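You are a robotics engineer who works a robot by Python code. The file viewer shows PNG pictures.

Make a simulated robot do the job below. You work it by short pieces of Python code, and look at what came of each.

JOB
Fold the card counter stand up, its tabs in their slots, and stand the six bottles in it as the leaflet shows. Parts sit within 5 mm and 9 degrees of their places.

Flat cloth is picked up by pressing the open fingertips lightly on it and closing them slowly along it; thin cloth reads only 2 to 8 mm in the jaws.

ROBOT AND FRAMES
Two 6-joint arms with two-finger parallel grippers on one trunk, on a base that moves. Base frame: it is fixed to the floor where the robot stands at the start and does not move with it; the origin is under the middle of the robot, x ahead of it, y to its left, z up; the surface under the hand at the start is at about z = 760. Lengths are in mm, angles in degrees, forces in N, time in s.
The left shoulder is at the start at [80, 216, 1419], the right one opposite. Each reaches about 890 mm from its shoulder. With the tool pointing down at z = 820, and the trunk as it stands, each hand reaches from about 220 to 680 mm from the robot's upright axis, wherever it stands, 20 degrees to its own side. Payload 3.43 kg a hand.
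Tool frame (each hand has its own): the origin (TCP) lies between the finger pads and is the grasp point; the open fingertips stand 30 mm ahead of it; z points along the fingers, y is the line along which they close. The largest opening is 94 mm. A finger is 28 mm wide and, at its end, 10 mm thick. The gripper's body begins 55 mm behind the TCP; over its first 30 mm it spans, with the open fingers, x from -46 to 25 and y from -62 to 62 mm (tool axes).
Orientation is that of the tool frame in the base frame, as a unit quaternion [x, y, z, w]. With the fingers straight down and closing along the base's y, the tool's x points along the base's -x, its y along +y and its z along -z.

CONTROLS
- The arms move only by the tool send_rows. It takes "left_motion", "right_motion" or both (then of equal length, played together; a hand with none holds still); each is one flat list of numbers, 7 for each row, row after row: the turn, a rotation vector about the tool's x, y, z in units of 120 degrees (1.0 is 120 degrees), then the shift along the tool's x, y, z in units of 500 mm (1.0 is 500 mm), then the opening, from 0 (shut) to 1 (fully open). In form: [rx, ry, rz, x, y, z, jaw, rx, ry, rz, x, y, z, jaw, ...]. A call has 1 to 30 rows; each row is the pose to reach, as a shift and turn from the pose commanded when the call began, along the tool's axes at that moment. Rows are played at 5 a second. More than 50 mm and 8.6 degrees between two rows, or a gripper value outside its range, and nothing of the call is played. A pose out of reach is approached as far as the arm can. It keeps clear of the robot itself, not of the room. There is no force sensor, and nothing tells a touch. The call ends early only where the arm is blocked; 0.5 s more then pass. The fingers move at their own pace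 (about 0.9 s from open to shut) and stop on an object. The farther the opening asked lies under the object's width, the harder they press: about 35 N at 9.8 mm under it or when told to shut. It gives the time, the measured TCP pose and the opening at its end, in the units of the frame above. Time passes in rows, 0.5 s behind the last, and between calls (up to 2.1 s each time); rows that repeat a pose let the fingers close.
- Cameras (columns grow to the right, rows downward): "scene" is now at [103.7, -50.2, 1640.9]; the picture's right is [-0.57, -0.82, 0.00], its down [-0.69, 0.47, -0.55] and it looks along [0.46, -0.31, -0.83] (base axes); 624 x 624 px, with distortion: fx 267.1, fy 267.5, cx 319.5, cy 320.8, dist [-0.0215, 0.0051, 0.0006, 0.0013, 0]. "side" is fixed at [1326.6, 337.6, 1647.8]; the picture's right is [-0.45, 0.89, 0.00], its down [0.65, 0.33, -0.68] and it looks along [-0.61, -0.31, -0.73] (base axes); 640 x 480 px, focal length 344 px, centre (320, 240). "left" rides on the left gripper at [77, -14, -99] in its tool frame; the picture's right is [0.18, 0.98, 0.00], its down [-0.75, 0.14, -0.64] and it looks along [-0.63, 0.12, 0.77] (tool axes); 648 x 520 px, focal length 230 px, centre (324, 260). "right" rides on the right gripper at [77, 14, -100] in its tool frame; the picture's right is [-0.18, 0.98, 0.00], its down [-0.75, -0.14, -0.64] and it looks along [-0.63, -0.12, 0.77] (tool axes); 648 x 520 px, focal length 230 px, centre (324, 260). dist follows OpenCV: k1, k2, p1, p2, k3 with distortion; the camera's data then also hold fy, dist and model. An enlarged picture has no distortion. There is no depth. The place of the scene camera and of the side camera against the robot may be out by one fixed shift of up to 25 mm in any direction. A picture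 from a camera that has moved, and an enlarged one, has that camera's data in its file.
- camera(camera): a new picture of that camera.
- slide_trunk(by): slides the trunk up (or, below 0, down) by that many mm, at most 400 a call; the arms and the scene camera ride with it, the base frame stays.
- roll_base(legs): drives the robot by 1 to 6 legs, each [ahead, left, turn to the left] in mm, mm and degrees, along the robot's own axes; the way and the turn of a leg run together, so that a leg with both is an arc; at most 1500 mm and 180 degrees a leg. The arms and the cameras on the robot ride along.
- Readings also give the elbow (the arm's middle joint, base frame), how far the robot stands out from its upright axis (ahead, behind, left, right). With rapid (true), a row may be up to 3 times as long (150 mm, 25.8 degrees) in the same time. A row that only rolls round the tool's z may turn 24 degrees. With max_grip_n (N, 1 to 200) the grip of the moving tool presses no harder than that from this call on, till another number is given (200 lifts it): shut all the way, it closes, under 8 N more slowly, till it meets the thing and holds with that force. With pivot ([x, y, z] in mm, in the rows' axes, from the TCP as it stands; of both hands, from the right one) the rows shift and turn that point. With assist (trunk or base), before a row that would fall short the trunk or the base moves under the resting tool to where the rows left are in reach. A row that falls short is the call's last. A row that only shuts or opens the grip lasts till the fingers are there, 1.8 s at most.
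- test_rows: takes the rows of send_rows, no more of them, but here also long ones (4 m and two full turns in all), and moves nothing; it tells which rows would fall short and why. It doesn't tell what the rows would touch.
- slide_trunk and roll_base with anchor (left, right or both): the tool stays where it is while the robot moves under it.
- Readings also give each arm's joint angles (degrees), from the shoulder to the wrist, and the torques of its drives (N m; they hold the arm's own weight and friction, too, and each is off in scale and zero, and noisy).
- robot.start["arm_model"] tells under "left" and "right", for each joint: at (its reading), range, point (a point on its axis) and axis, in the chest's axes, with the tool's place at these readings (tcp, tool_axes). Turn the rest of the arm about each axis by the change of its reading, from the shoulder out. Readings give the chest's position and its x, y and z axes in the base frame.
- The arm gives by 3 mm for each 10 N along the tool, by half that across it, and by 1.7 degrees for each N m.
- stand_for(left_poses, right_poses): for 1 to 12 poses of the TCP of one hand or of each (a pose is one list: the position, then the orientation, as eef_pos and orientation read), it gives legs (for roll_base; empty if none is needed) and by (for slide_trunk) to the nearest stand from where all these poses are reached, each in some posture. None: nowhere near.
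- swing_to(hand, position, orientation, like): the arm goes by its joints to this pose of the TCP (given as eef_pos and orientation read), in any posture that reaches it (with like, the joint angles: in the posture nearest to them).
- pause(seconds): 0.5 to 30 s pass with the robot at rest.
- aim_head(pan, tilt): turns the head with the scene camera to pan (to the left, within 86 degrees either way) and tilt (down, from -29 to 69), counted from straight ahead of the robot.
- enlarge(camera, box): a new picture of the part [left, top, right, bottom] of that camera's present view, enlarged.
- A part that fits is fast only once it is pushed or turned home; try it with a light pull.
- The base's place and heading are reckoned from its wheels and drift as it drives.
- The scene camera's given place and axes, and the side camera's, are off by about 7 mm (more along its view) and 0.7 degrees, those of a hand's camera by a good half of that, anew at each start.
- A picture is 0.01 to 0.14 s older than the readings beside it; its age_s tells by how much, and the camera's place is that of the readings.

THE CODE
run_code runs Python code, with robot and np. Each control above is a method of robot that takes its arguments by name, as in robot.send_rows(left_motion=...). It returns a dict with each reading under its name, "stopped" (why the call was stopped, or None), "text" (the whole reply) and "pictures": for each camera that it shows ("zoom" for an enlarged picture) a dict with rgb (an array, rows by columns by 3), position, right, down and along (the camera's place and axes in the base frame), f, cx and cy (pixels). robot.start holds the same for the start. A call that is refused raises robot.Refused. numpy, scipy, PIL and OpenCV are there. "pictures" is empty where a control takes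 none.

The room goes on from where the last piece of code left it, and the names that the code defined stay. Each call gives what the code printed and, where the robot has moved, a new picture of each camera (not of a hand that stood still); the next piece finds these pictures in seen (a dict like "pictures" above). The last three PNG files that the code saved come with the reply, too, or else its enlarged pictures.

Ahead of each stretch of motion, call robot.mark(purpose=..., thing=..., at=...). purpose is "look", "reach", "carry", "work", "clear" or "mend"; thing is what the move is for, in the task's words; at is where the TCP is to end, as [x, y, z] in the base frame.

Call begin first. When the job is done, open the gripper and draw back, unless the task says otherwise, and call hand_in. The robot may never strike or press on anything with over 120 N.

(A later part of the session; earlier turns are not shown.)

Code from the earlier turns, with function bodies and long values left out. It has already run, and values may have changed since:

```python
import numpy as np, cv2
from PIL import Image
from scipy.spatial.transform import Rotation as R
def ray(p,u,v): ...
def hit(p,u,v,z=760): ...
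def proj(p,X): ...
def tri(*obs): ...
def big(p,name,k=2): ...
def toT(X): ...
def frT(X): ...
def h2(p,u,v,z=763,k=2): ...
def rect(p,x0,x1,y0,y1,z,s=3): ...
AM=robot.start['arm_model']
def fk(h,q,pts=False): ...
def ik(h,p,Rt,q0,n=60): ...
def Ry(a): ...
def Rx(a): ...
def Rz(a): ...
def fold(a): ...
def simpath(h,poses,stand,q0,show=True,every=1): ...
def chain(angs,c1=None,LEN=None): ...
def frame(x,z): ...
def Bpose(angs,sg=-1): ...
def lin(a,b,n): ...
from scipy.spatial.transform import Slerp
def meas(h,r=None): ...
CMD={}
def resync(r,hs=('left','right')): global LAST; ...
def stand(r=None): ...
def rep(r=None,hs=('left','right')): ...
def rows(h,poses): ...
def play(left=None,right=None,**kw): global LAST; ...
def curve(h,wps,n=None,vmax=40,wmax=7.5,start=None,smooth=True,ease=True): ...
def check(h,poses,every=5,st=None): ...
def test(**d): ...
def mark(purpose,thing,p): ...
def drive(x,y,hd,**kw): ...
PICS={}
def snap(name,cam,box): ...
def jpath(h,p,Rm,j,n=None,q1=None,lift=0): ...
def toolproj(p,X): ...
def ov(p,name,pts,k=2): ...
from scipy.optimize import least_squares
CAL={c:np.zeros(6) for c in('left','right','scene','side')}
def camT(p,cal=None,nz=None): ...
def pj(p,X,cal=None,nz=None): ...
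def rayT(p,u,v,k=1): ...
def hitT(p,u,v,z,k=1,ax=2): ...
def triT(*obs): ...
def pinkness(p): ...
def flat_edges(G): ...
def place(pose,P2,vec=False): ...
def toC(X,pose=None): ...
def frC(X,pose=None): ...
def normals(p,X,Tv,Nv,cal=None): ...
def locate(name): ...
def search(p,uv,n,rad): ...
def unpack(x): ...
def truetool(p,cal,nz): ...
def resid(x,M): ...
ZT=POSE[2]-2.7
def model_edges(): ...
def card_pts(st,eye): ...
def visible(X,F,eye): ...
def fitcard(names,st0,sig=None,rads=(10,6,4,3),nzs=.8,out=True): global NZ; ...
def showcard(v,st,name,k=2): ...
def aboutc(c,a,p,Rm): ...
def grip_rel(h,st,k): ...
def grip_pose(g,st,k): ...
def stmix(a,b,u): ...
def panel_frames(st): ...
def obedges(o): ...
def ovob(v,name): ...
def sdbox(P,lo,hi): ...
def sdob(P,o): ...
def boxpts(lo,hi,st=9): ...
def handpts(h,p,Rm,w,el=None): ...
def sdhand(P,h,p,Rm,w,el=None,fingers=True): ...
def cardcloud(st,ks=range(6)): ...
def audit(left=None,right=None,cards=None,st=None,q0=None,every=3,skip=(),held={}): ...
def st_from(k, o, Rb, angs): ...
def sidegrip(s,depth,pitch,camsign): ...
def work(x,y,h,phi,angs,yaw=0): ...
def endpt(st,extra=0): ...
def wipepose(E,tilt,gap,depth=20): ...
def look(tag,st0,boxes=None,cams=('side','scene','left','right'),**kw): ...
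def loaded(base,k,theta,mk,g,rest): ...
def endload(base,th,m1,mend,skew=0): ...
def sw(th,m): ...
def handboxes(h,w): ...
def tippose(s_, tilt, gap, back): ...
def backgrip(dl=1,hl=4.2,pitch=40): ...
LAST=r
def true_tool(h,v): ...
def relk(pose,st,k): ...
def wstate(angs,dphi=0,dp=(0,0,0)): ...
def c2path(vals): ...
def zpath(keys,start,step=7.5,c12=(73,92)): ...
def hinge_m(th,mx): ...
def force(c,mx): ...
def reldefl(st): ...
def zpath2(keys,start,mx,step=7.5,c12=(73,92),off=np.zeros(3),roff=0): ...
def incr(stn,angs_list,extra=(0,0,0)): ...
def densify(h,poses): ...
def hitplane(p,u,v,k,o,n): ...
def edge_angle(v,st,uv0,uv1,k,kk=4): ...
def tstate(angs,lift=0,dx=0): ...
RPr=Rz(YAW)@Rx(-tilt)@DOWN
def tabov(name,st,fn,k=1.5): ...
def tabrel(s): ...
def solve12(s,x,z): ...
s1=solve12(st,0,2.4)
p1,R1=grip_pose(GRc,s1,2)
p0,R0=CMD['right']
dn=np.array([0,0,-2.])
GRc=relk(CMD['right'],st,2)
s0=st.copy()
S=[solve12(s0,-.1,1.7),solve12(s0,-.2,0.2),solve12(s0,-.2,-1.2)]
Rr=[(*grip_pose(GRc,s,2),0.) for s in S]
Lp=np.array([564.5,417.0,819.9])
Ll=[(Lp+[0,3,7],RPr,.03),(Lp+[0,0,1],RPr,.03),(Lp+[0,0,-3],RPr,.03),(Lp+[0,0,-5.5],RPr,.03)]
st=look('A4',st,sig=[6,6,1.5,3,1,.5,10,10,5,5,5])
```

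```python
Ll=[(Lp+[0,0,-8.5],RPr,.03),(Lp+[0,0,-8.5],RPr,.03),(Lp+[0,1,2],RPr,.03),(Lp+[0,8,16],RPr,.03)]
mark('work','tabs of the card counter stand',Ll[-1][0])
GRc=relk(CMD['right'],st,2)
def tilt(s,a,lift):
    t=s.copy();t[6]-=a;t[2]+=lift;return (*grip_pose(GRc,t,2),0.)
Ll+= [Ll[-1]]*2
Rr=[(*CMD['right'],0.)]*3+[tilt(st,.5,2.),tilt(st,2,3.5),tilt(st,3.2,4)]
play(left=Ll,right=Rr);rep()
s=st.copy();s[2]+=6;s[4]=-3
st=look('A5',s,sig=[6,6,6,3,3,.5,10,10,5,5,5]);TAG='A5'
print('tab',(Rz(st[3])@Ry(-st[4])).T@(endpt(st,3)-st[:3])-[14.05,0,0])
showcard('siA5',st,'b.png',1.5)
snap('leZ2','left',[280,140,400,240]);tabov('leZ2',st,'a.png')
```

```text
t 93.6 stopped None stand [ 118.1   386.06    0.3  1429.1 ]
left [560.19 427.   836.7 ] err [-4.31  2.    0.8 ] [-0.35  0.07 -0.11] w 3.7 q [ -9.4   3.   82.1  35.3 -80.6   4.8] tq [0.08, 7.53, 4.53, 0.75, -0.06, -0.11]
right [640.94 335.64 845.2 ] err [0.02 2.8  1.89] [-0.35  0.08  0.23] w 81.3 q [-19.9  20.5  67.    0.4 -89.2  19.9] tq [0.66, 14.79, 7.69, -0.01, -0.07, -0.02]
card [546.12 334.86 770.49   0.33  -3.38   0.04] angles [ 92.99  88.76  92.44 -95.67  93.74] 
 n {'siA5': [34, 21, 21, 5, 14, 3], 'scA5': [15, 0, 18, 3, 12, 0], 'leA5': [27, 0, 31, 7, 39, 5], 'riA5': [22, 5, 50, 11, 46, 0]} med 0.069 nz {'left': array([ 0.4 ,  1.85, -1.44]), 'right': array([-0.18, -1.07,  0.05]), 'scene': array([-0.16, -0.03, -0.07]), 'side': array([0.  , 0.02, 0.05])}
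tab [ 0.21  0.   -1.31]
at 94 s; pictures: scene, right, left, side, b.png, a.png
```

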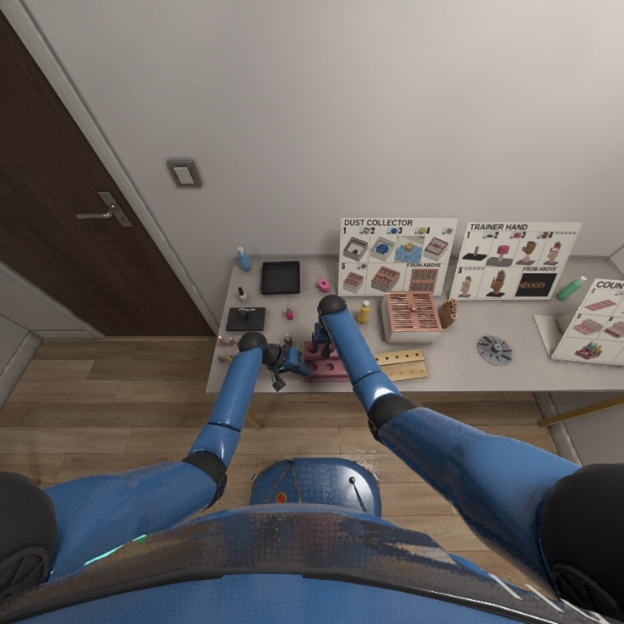

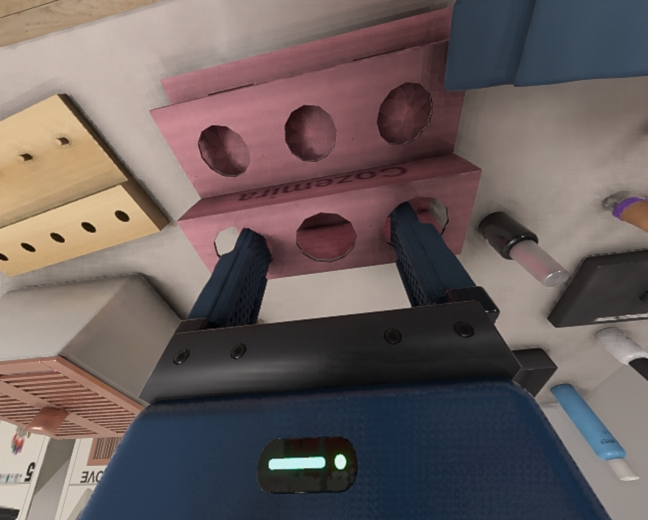

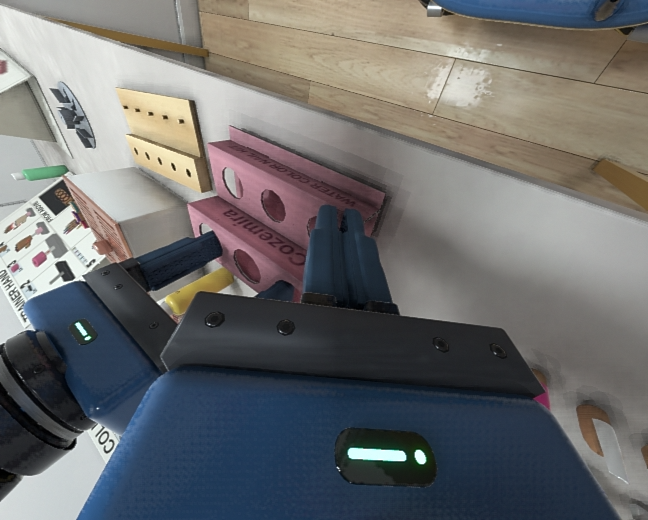

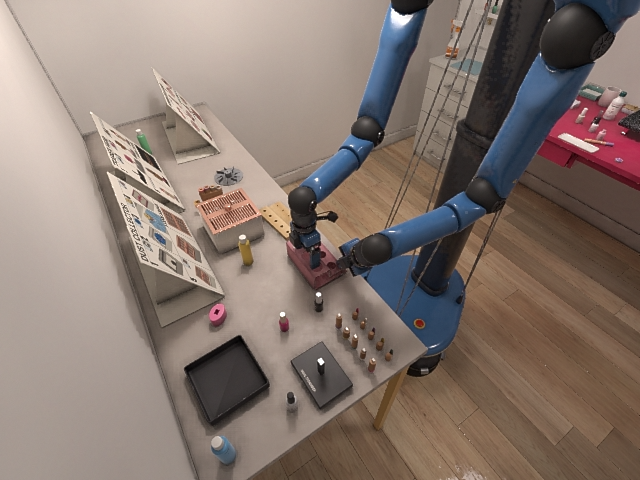

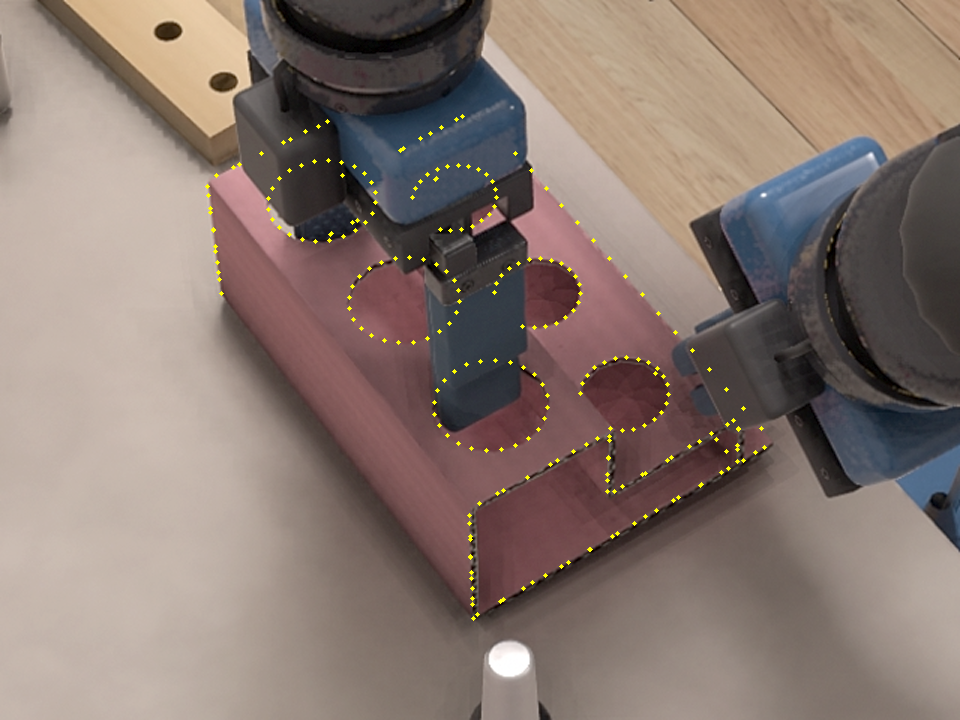

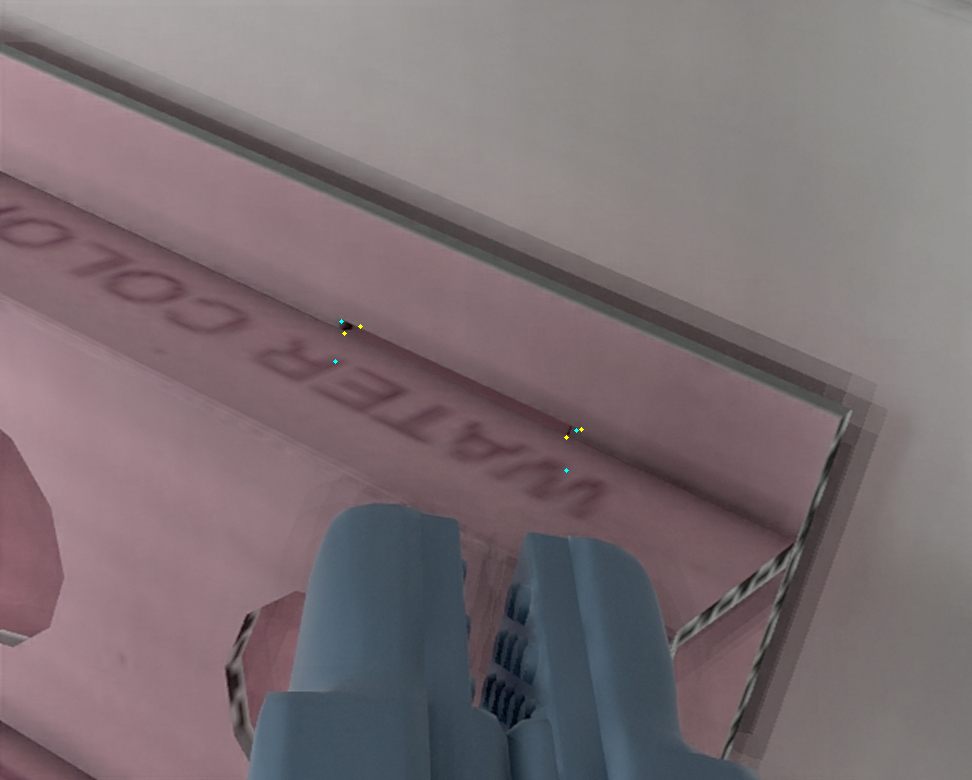

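```python
sA=np.array([546.43,335.14,761.25,0.32,0.03,0.03,93.01,88.9,92.45,-95.63,93.5])
sN=sA.copy();sN[6:8]=[89.6,90.2]
def mix(u,lift=0):
    t=sA+(sN-sA)*u;t[2]+=lift;return (*grip_pose(GRc,t,2),0.)
Rr=[tilt(sA,1.5,2.5),mix(0,1),mix(0,1),mix(.35,1),mix(.75,1),mix(1,1)]
Ll=[(Lp+[0,4,9],RPr,.03),(Lp+[0,0,0],RPr,.03),(Lp+[0,0,-4.5],RPr,.03)]
print([r[0] for r in Rr])
mark('work','card counter stand',Rr[-1][0])
play(left=Ll,right=Rr);rep()
s=sN.copy();s[8:]=[90,-90,91]
st=look('A6',s,sig=[6,6,2,3,2,.5,10,10,5,5,5]);TAG='A6'
print('tab',(Rz(st[3])@Ry(-st[4])).T@(endpt(st,3)-st[:3])-[14.05,0,0])
showcard('siA6',st,'b.png',1.5);showcard('leA6',st,'a.png',1.5)
```

```text
[array([638.61, 332.83, 840.98]), array([636.6 , 332.82, 838.69]), array([636.6 , 332.82, 838.69]), array([638.06, 332.82, 839.1 ]), array([639.74, 332.83, 839.54]), array([640.79, 332.84, 839.79])]
t 95.1 stopped None stand [ 117.33  385.6     0.3  1429.5 ]
left [564.8 418.  819.9] err [0.3 1.  4.5] [-0.54 -0.21 -0.06] w 3.7 q [-10.5   4.2  77.5  35.8 -77.    3.5] tq [-0.44, 4.73, 2.88, -0.08, -0.25, -0.02]
right [638.83 336.26 843.8 ] err [-1.96  3.42  4.01] [-0.15 -0.91  0.47] w 81.3 q [-20.3  19.2  68.2  -0.2 -87.4  20. ] tq [1.44, 16.93, 7.43, 0.04, 0.19, 0.21]
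card [547.91 334.45 762.51   0.64  -0.37  -0.05] angles [ 92.83  88.37  93.74 -95.52  93.49] 
 n {'siA6': [35, 21, 23, 5, 15, 3], 'scA6': [19, 0, 14, 3, 14, 0], 'leA6': [31, 0, 35, 7, 40, 4], 'riA6': [26, 5, 50, 12, 44, 0]} med 0.11 nz {'left': array([ 2.07,  0.75, -1.44]), 'right': array([-0.22, -0.11, -0.93]), 'scene': array([-0.17, -0.05, -0.02]), 'side': array([ 0.01, -0.03,  0.1 ])}
tab [ 1.1  -0.   -1.61]
at 95 s; pictures: scene, left, side, b.png, a.png
```

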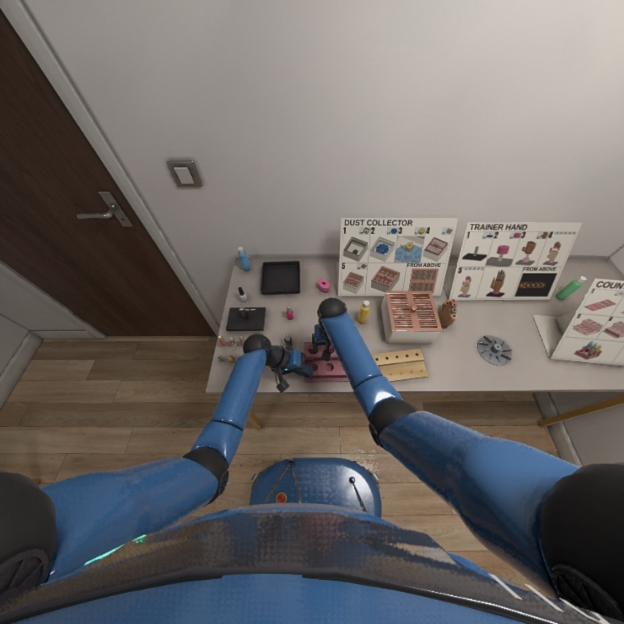

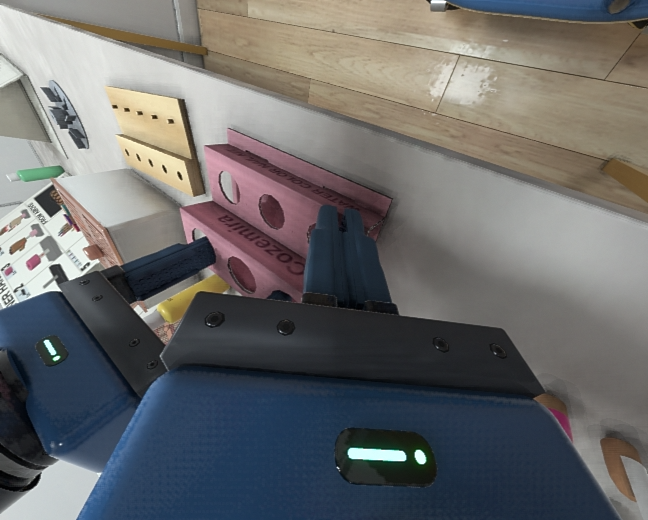

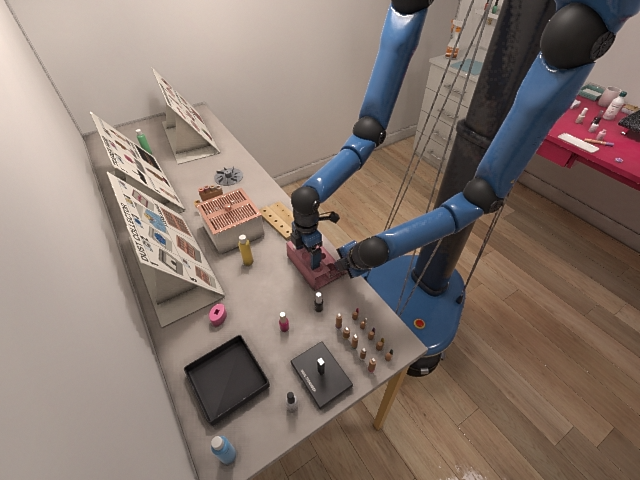

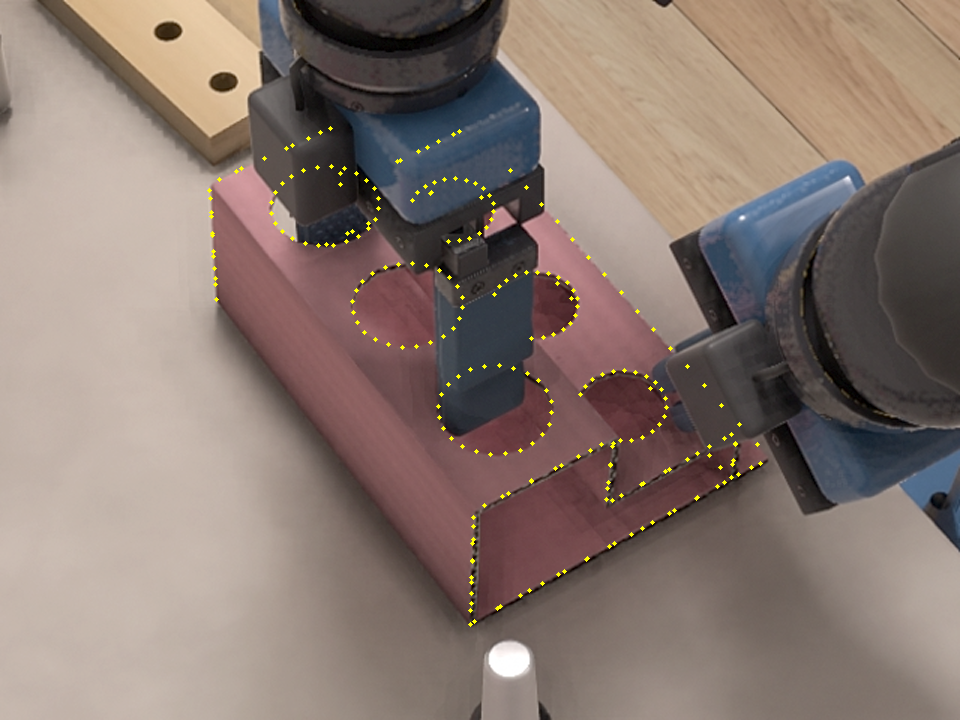

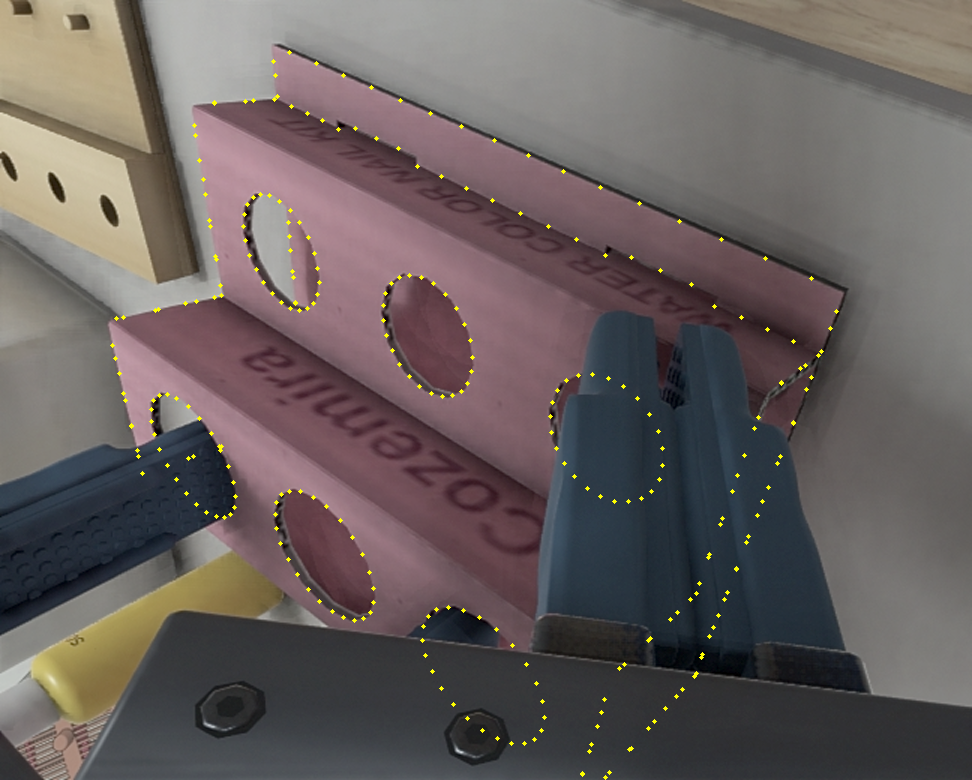

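```python
G2=relk(CMD['right'],st,2);sB=st.copy();sT=st.copy();sT[6:8]=[89.7-st[4],90.2]
Rr=[(*grip_pose(G2,sB+(sT-sB)*u,2),0.) for u in(.5,1)]
Rr=[(p+[0,0,-.8],Rm,j) for p,Rm,j in Rr]
print([r[0]-CMD['right'][0] for r in Rr])
Ll=[(Lp+[-.7,0,-6.5],RPr,.03)]
mark('work','card counter stand',Rr[-1][0])
play(left=Ll,right=Rr);rep()
st=look('A7',sT,sig=[6,6,2,3,2,.5,10,10,5,5,5]);TAG='A7'
print('tab',(Rz(st[3])@Ry(-st[4])).T@(endpt(st,3)-st[:3])-[14.05,0,0])
showcard('siA7',st,'b.png',1.5);showcard('leA7',st,'a.png',1.5)
```

```text
[array([ 1.59,  0.02, -0.54]), array([ 3.19,  0.04, -0.32])]
t 95.9 stopped None stand [ 117.83  386.71    0.3  1428.5 ]
left [564.41 417.88 820.1 ] err [0.61 0.88 6.7 ] [-0.53 -0.66  0.09] w 3.0 q [-10.5   4.1  77.4  35.9 -76.4   3.3] tq [-1.08, 1.56, 2.56, -0.3, -1.01, -0.09]
right [640.9  335.51 842.  ] err [-3.08  2.63  2.53] [-0.18 -0.79  0.95] w 81.3 q [-20.   20.4  66.4   0.2 -87.8  19.2] tq [2.26, 18.59, 7.82, -0.37, 1.02, 0.25]
card [549.38 333.73 761.93   1.07  -0.24   0.03] angles [ 92.74  87.48  93.75 -93.58  93.96] 
 n {'siA7': [35, 22, 22, 6, 15, 3], 'scA7': [19, 0, 16, 3, 12, 0], 'leA7': [32, 0, 32, 7, 39, 4], 'riA7': [20, 5, 50, 11, 44, 0]} med 0.085 nz {'left': array([ 1.98,  1.09, -1.82]), 'right': array([ 0.4 , -0.88, -0.07]), 'scene': array([-0.19, -0.06, -0.05]), 'side': array([-0.07,  0.01,  0.07])}
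tab [ 1.29  0.   -1.59]
at 96 s; pictures: scene, side, b.png, a.png
```

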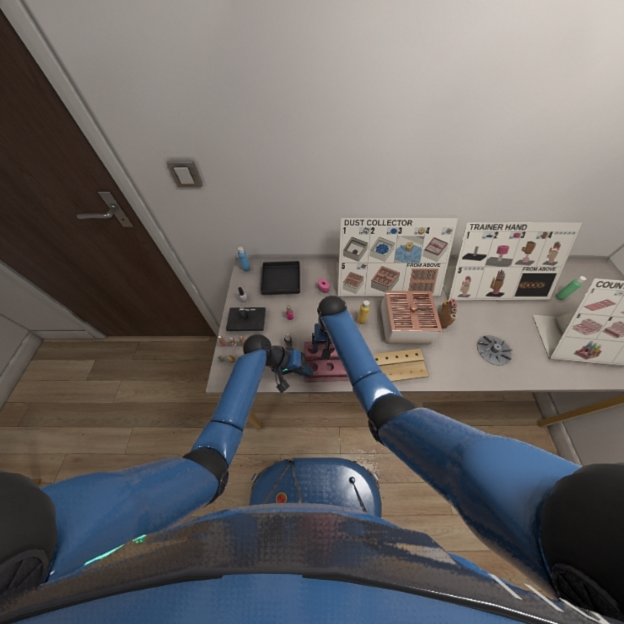

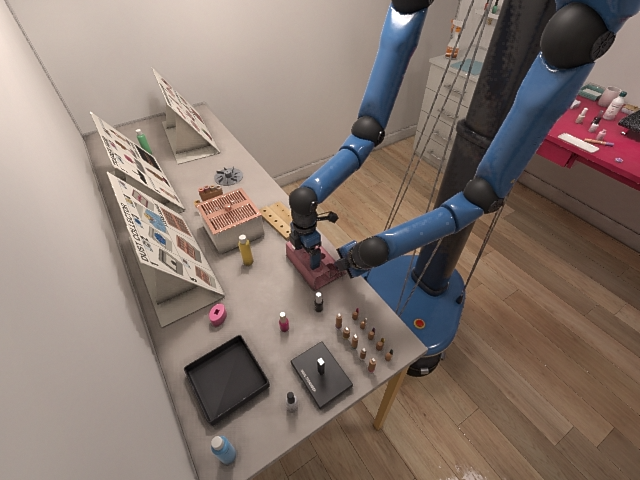

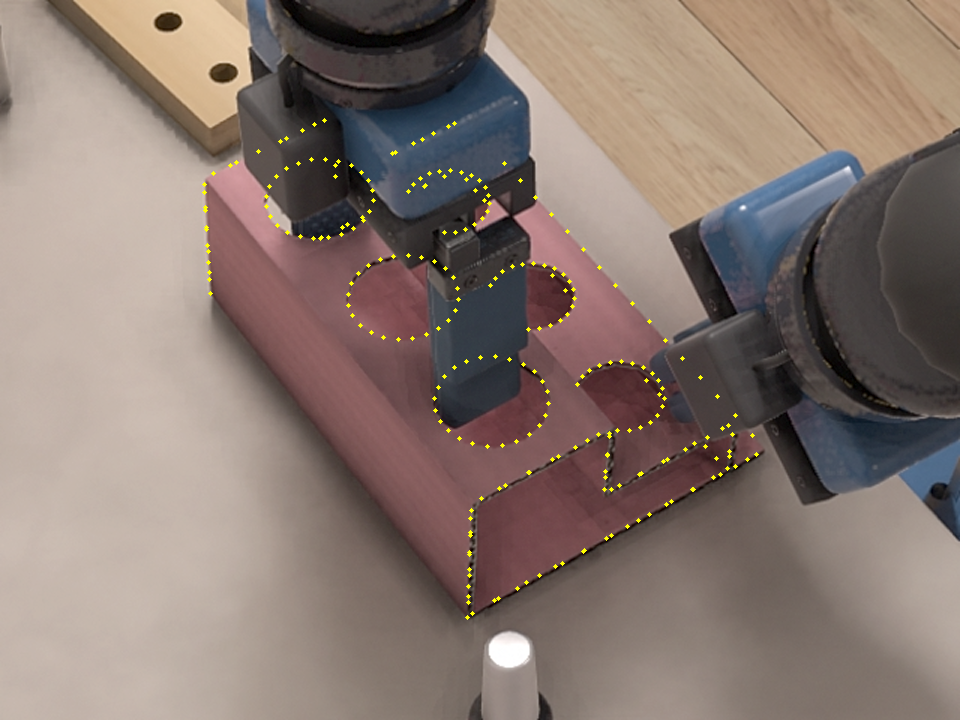

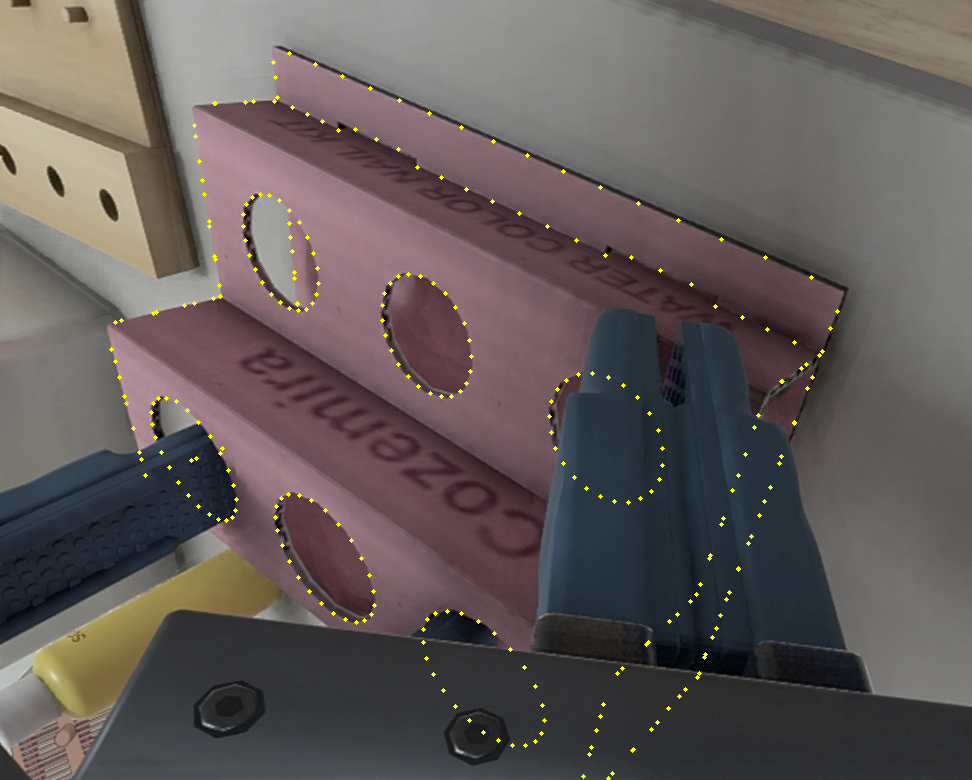

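```python
snap('g1','scene',[520,240,624,344]);snap('g2','side',[80,60,240,200]);snap('b1','side',[330,200,500,440]);
for n,f in (('g1','a'),('g2','b'),('b1','c')):Image.fromarray(PICS[n]['rgb']).save(f+'.png')
```

```text
at 96 s; pictures: a.png, b.png, c.png
```

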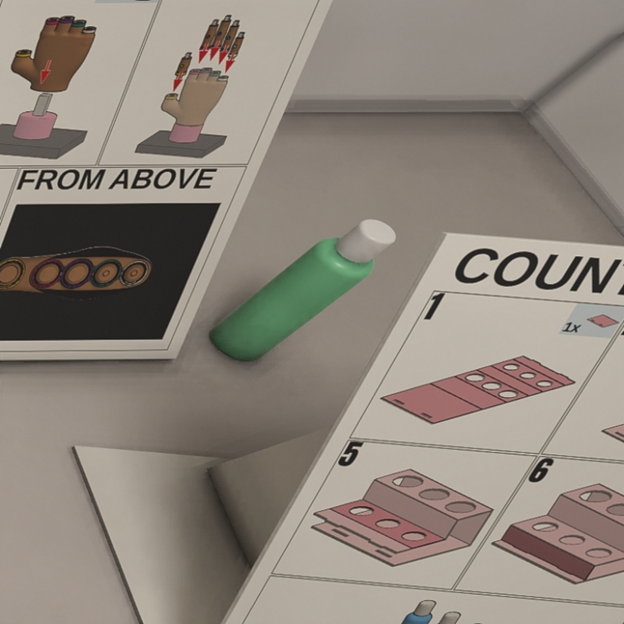

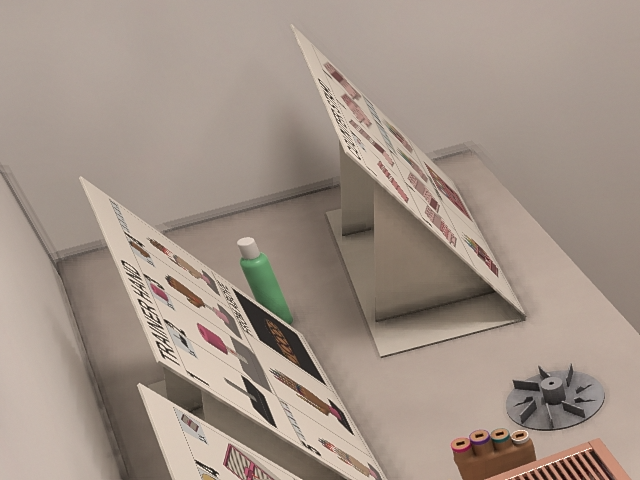

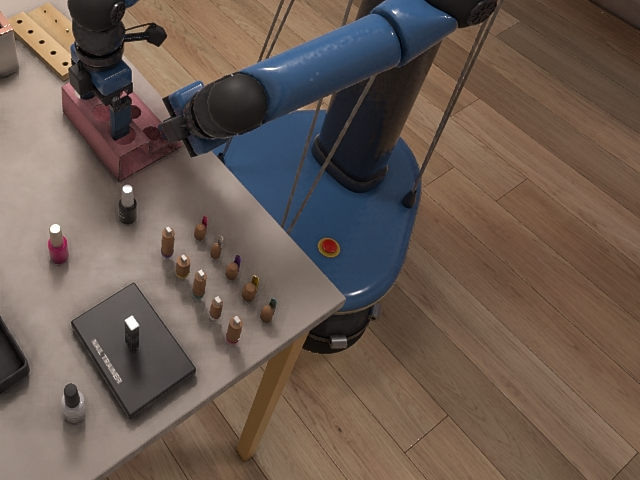

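```python
g1,g2,b1=PICS['g1'],PICS['g2'],PICS['b1']
print('green cap top',triT((g1,377,231),(g2,246,242)))
print('counter leaflet top-left',triT((g1,445,233),(g2,340,140)))
for nm,uv in dict(cl_frontleft=(525,319),cl_backleft=(381,356),cl_backright=(326,212)).items():print(nm,hitT(g2,*uv,ZT+1))
print('cl backleft',hitT(g1,74,447,ZT+1))
print('tl bottom right',hitT(g1,176,359,ZT+1))
print('table back right',hitT(g1,530,112,ZT),hitT(g2,60,260,ZT),hitT(g2,470,150,ZT))
for x in (1000,1040,1060,1080):print('tl top right',x,hitT(g2,80,177,x,ax=0))
p=dict(robot.camera(camera='scene')['pictures']['scene']);p['cam']='scene';PICS['sc']=p
snap('t1','scene',[440,200,620,380]);Image.fromarray(PICS['t1']['rgb']).save('a.png')
snap('t2','scene',[200,380,440,560]);Image.fromarray(PICS['t2']['rgb']).save('b.png')
snap('t3','scene',[200,225,330,355]);Image.fromarray(PICS['t3']['rgb']).save('c.png')
```

```text
green cap top (array([ 905.02, -624.06,  879.14]), [1.0, 1.0])
counter leaflet top-left (array([ 776.38, -465.98, 1032.07]), [5.9, 5.9])
cl_frontleft [ 629.73 -451.65  761.81]
cl_backleft [ 816.22 -473.01  761.81]
cl_backright [ 771.95 -888.4   761.81]
cl backleft [ 817.88 -473.33  761.81]
tl bottom right [ 891.57 -576.8   761.81]
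table back right [1132.93 -969.03  760.81] [1127.84 -961.44  760.81] [ 520.6  -965.49  760.81]
tl top right 1000 [1000.    380.81 1408.99]
tl top right 1040 [1040.   -607.7  1007.88]
tl top right 1060 [ 1060.   -1101.95   807.32]
tl top right 1080 [ 1080.   -1596.2    606.77]
at 96 s; pictures: a.png, b.png, c.png
```

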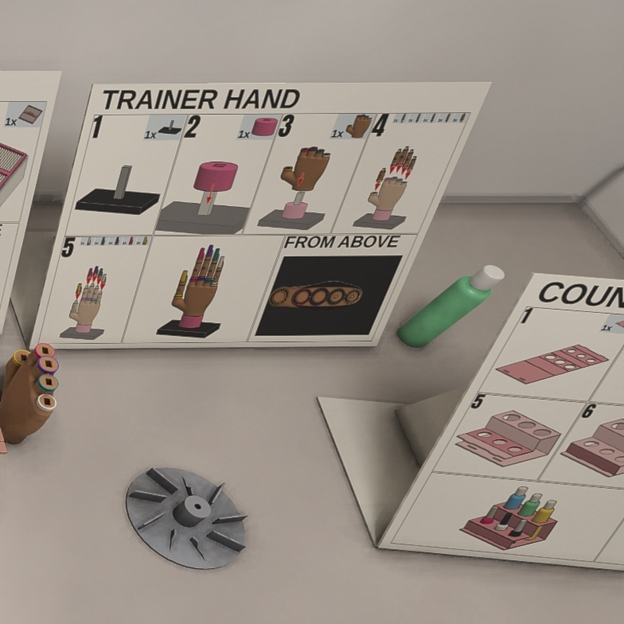

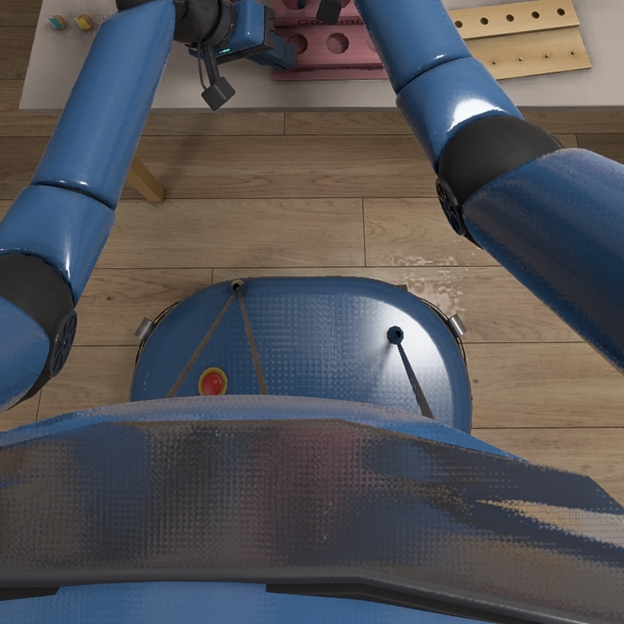

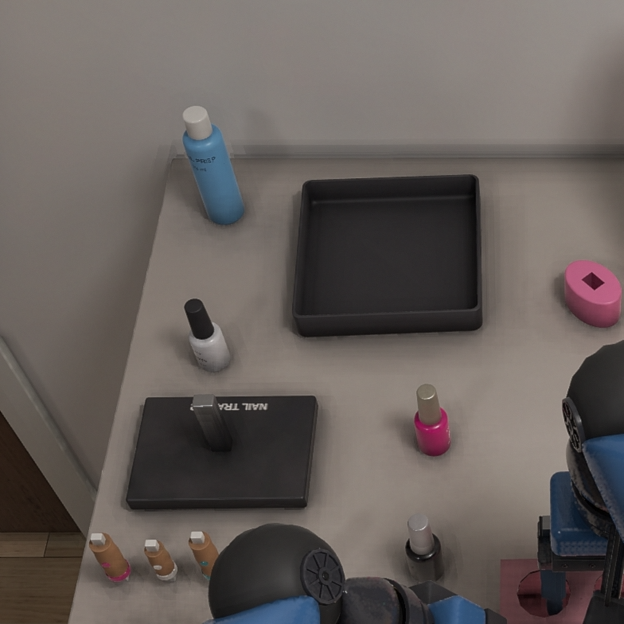

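```python
t1,t2,t3=PICS['t1'],PICS['t2'],PICS['t3']
print('tl TR',triT((t1,491,83),(g2,80,177)));print('tl TL',triT((t1,93,84),(g2,163,365)))
print('tl BL',hitT(t1,28,349,ZT+1),'BR',hitT(t1,378,346,ZT+1))
for z in (1000,1030,1060):print('cl TL',hitT(t1,533,274,z),pj(g2,hitT(t1,533,274,z)[None]))
print('fan',hitT(t1,195,508,ZT+25),'palm',hitT(t1,45,352,ZT+90))
E,_=triT((t2,212,381),(b1,328,246));print('estop',E,_)
zb=E[2]-20
for uv in [(237,287),(395,336),(300,278),(135,380),(470,400),(143,327),(457,324)]:print(uv,hitT(t2,*uv,zb))
print('leg',hitT(t2,155,200,0),hitT(b1,246,458,0))
print('rear anchor',hitT(b1,409,200,zb),'column',hitT(b1,350,165,zb))
snap('s3','side',[190,370,330,480]);Image.fromarray(PICS['s3']['rgb']).save('a.png')
snap('s4','side',[300,0,640,400]);Image.fromarray(PICS['s4']['rgb']).save('b.png')
print(AM['left']['range'],AM['right']['range'])
for h in('left','right'):
    print(h,fk(h,LAST[h+'_joint angles'],True)[2])
```

```text
tl TR (array([1038.58, -571.57, 1022.71]), [0.2, 0.2])
tl TL (array([1033.14, -151.51, 1022.1 ]), [2.8, 2.8])
tl BL [ 887.3  -155.77  761.81] BR [ 891.74 -578.88  761.81]
cl TL [ 796.84 -500.49 1000.  ] [[326.68 164.96]]
cl TL [ 770.56 -458.99 1030.  ] [[351.39 147.66]]
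cl TL [ 744.28 -417.48 1060.  ] [[377.5  129.38]]
fan [ 663.61 -262.23  785.81] palm [ 817.44 -118.93  850.81]
estop [207.25 531.01 281.57] [0.4, 0.4]
(237, 287) [345.69 499.   261.57]
(395, 336) [270.38 223.56 261.57]
(300, 278) [359.64 387.29 261.57]
(135, 380) [208.73 661.42 261.57]
(470, 400) [179.64 106.04 261.57]
(143, 327) [284.91 657.85 261.57]
(457, 324) [287.9  114.9  261.57]
leg [538.84 716.94   0.  ] [552.64 723.04   0.  ]
rear anchor [-47.9  540.31 261.57] column [ -5.17 392.74 261.57]
[[-107.0, 107.0], [-66.0, 124.0], [0.0, 0.0], [2.0, 147.0], [-164.0, 164.0], [-115.0, 115.0], [-172.0, 172.0]] [[-107.0, 107.0], [-66.0, 124.0], [0.0, 0.0], [2.0, 147.0], [-164.0, 164.0], [-115.0, 115.0], [-172.0, 172.0]]
left [[  79.6   215.6   102.1 ]
 [  79.61  215.62    0.2 ]
 [  87.33  214.21 -108.22]
 [ 141.51  204.15 -358.61]
 [ 234.94  186.78 -410.18]
 [ 444.93  147.85 -442.15]
 [ 445.66  107.15 -499.09]]
right [[  79.6  -215.7   102.1 ]
 [  79.61 -215.72    0.2 ]
 [ 115.22 -202.7  -101.65]
 [ 231.02 -160.59 -326.51]
 [ 324.45 -126.65 -369.12]
 [ 527.03  -52.85 -381.17]
 [ 525.8   -53.03 -451.16]]
at 96 s; pictures: a.png, b.png
```

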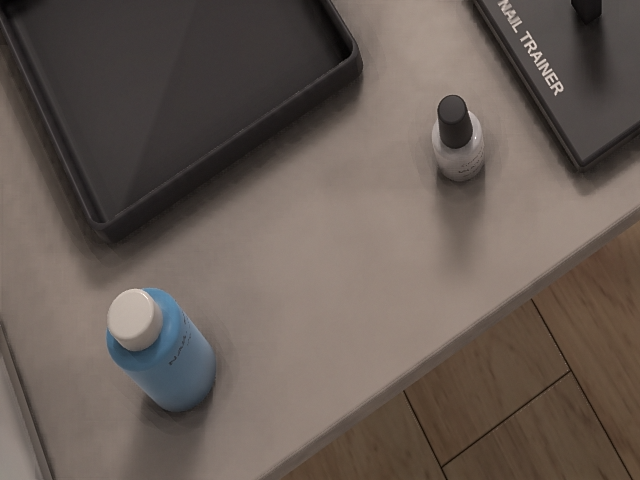

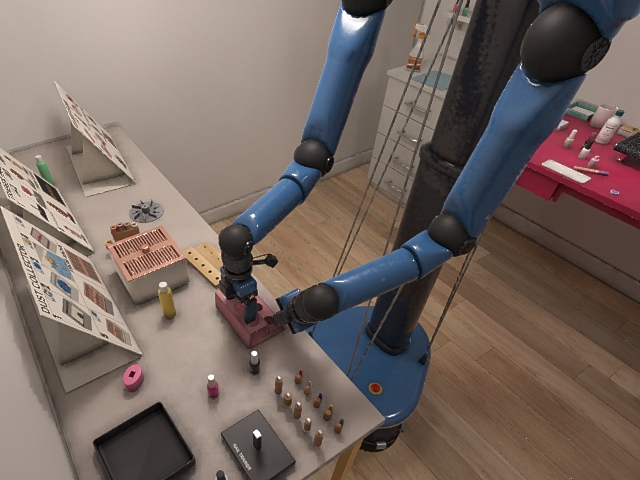

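```python
def zoomat(name,cam,X,half):
    p=dict(robot.camera(camera=cam)['pictures'][cam]);p['cam']=cam;u=pj(p,np.array([X],float))[0];H,W=p['rgb'].shape[:2]
    hx=half*W/H;u=np.clip(u,[hx,half],[W-hx,H-half])
    return snap(name,cam,[int(u[0]-hx),int(u[1]-half),int(u[0]+hx),int(u[1]+half)])
zoomat('ysi','side',[793,202,ZT+60],30);zoomat('ysc','scene',[793,202,ZT+60],30)
Image.fromarray(PICS['ysi']['rgb']).save('a.png');Image.fromarray(PICS['ysc']['rgb']).save('b.png')
print(CAL)
```

```text
{'left': array([-8.28, -1.06, -0.45, -0.15, -0.45, -0.17]), 'right': array([-1.28, -3.59, -1.53,  0.09,  0.24, -0.33]), 'scene': array([14.42, -0.35, 21.09,  0.01,  0.42,  0.26]), 'side': array([-18.  ,  -4.8 ,  20.92,   0.12,  -0.11,   0.42])}
at 96 s; pictures: a.png, b.png
```

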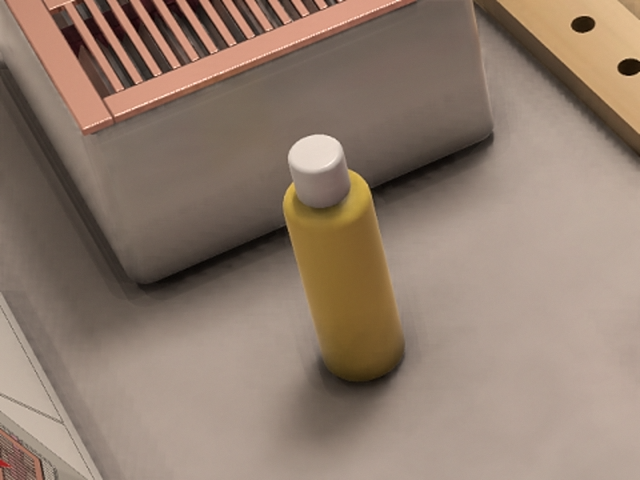

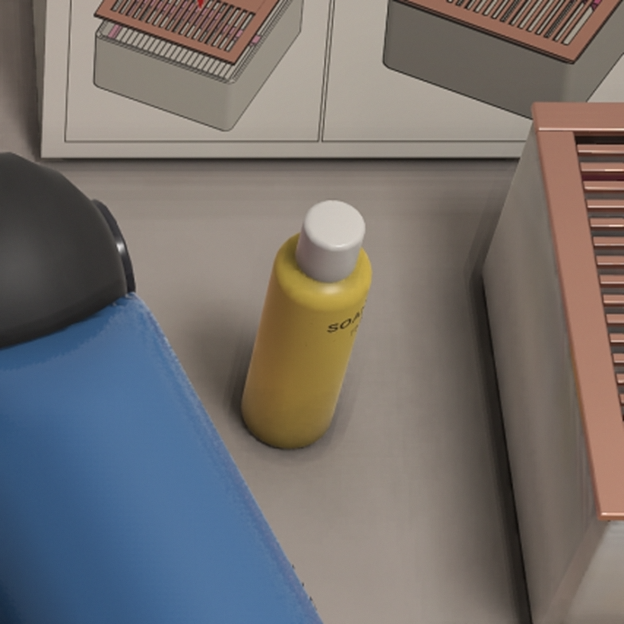

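```python
from scipy.spatial import ConvexHull
from scipy.ndimage import map_coordinates
TH=np.linspace(0,2*np.pi,96,endpoint=False)
def prof(sh):
    # sh: R, rb(bottom round), hs(shoulder top), dr, dh (shoulder ellipse), rc0, rc1, H, rt
    Rb,rb,hs,dr,dh,rc0,rc1,H,rt=sh;a=np.linspace(0,np.pi/2,5)
    body=np.r_[np.c_[Rb-rb+rb*np.sin(a),rb-rb*np.cos(a)],np.c_[Rb-dr+dr*np.cos(a),hs-dh+dh*np.sin(a)]]
    cap=np.r_[[[rc0,hs]],np.c_[rc1-rt+rt*np.cos(a),H-rt+rt*np.sin(a)]]
    return body,cap
def bR(b): return R.from_rotvec([-b[4],b[3],0],degrees=True).as_matrix()   # b[3]: top leans to +x, b[4]: to +y
def rings(b,pr):
    X=np.stack([np.outer(pr[:,0],np.cos(TH)),np.outer(pr[:,0],np.sin(TH)),np.repeat(pr[:,1:],len(TH),1)],-1).reshape(-1,3)
    return X@bR(b).T+b[:3]
def outline(p,b,sh,nz=None,step=7):
    out=[];U=[pj(p,rings(b,pr),None,nz) for pr in prof(sh)];Hs=[ConvexHull(u) for u in U]
    for k in (0,1):
        v=U[k][Hs[k].vertices];v=np.r_[v,v[:1]];L=np.r_[0,np.cumsum(np.linalg.norm(np.diff(v,axis=0),axis=1))]
        s=np.arange(0,L[-1],step);uv=np.c_[np.interp(s,L,v[:,0]),np.interp(s,L,v[:,1])];i=np.searchsorted(L,s,'right')-1
        t=v[i+1]-v[i];n=np.c_[t[:,1],-t[:,0]];n/=np.linalg.norm(n,axis=1)[:,None]
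        ok=np.ones(len(s),bool)
        if k==0: e=Hs[1].equations;ok=(uv@e[:,:2].T+e[:,2]).max(1)>4
        out.append((uv[ok],n[ok]))
    return out
def esearch(p,uv,n,rad,w=(.5,1,1),thr=3):
    if 'lab' not in p: p['lab']=cv2.GaussianBlur(cv2.cvtColor(p['rgb'].astype('f4')/255,cv2.COLOR_RGB2Lab),(0,0),.8)
    lab=p['lab'];H,W=lab.shape[:2];t=np.arange(-rad-2,rad+2.01,.5);U=[];N=[]
    for a,d in zip(uv,n):
        if not(4<a[0]<W-5 and 4<a[1]<H-5):continue
        if p.get('mask') is not None and p['mask'][int(a[1]),int(a[0])]:continue
        v=np.stack([map_coordinates(lab[...,c],[a[1]+t*d[1],a[0]+t*d[0]],order=1,mode='nearest')*w[c] for c in range(3)],1)
        g=np.linalg.norm(np.gradient(v,axis=0),axis=1);k=4+np.argmax(g[4:-4])
        if np.linalg.norm(v[k-4]-v[k+4])>thr and g[k]>=max(g[k-1],g[k+1]):
            ww=g[k-3:k+4]**2;U.append(a+d*(ww@t[k-3:k+4]/ww.sum()));N.append(d)
    return np.array(U).reshape(-1,2),np.array(N).reshape(-1,2)
def fitbottle(names,b0,sh0,sb=(10,10,.5,.05,.05),ss=None,rads=(14,8,4,3),parts=(0,1),nzs=None,zmin=None,out=True):
    b0=np.array(b0,float);sh0=np.array(sh0,float);ss=np.full(9,1e-3) if ss is None else np.array(ss,float);x=np.r_[b0,sh0];nzs=nzs or {}
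    for rad in rads:
        M={}
        for v in names:
            o=outline(PICS[v],x[:5],x[5:],nzs.get(v));M[v]=[esearch(PICS[v],*o[k],rad,w=((.35,1,1) if k==0 else (1,1,1))) if k in parts else (np.zeros((0,2)),)*2 for k in(0,1)]
        def f(x):
            res=[(x[:5]-b0)/sb,(x[5:]-sh0)/ss]
            for v in names:
                for k,pr in enumerate(prof(x[5:])):
                    u,n=M[v][k]
                    if len(u): res.append((pj(PICS[v],rings(x[:5],pr),None,nzs.get(v))@n.T).max(0)-(u*n).sum(1))
            return np.concatenate(res)
        s=least_squares(f,x,loss='soft_l1' if rad>5 else 'cauchy',max_nfev=20,x_scale=np.minimum(np.r_[sb,ss],1));x=s.x
    if out:print('bottle',x[:5],'shape',x[5:],'n',{v:[len(m[0]) for m in M[v]] for v in names},'med',round(np.median(abs(s.fun[14:])),2))
    return x[:5],x[5:]
def showb(v,b,sh,fn,k=1.5,nz=None,extra=None):
    p=PICS[v];im=cv2.resize(p['rgb'],None,fx=k,fy=k,interpolation=cv2.INTER_CUBIC);im=np.clip(255*(im/255.)**.75,0,255).astype('u1')
    for uv,_ in outline(p,np.array(b,float),sh,nz,10):
        for u in uv: cv2.circle(im,tuple(int(round((x+.5)*k-.5)) for x in np.clip(u,-1e4,1e4)),1,(255,0,0),-1)
    if extra is not None:
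        for u in pj(p,extra,None,nz): cv2.circle(im,tuple(int(round((x+.5)*k-.5)) for x in np.clip(u,-1e4,1e4)),2,(0,255,255),-1)
    Image.fromarray(im).save(fn)
shT=[16.5,3,102,6,6,10,10,121,1.5]
bY,shT=fitbottle(['ysi','ysc'],[793,202,ZT,0,0],shT,ss=[2,1.5,4,2,2,2,2,4,.5])
showb('ysi',bY,shT,'a.png');showb('ysc',bY,shT,'b.png')
```

```text
bottle [790.55 205.9  760.66  -0.02  -0.01] shape [ 16.8    3.84  99.55   7.4    8.3   10.28  10.3  119.56   1.44] n {'ysi': [69, 32], 'ysc': [70, 35]} med 0.33
at 96 s; pictures: a.png, b.png
```

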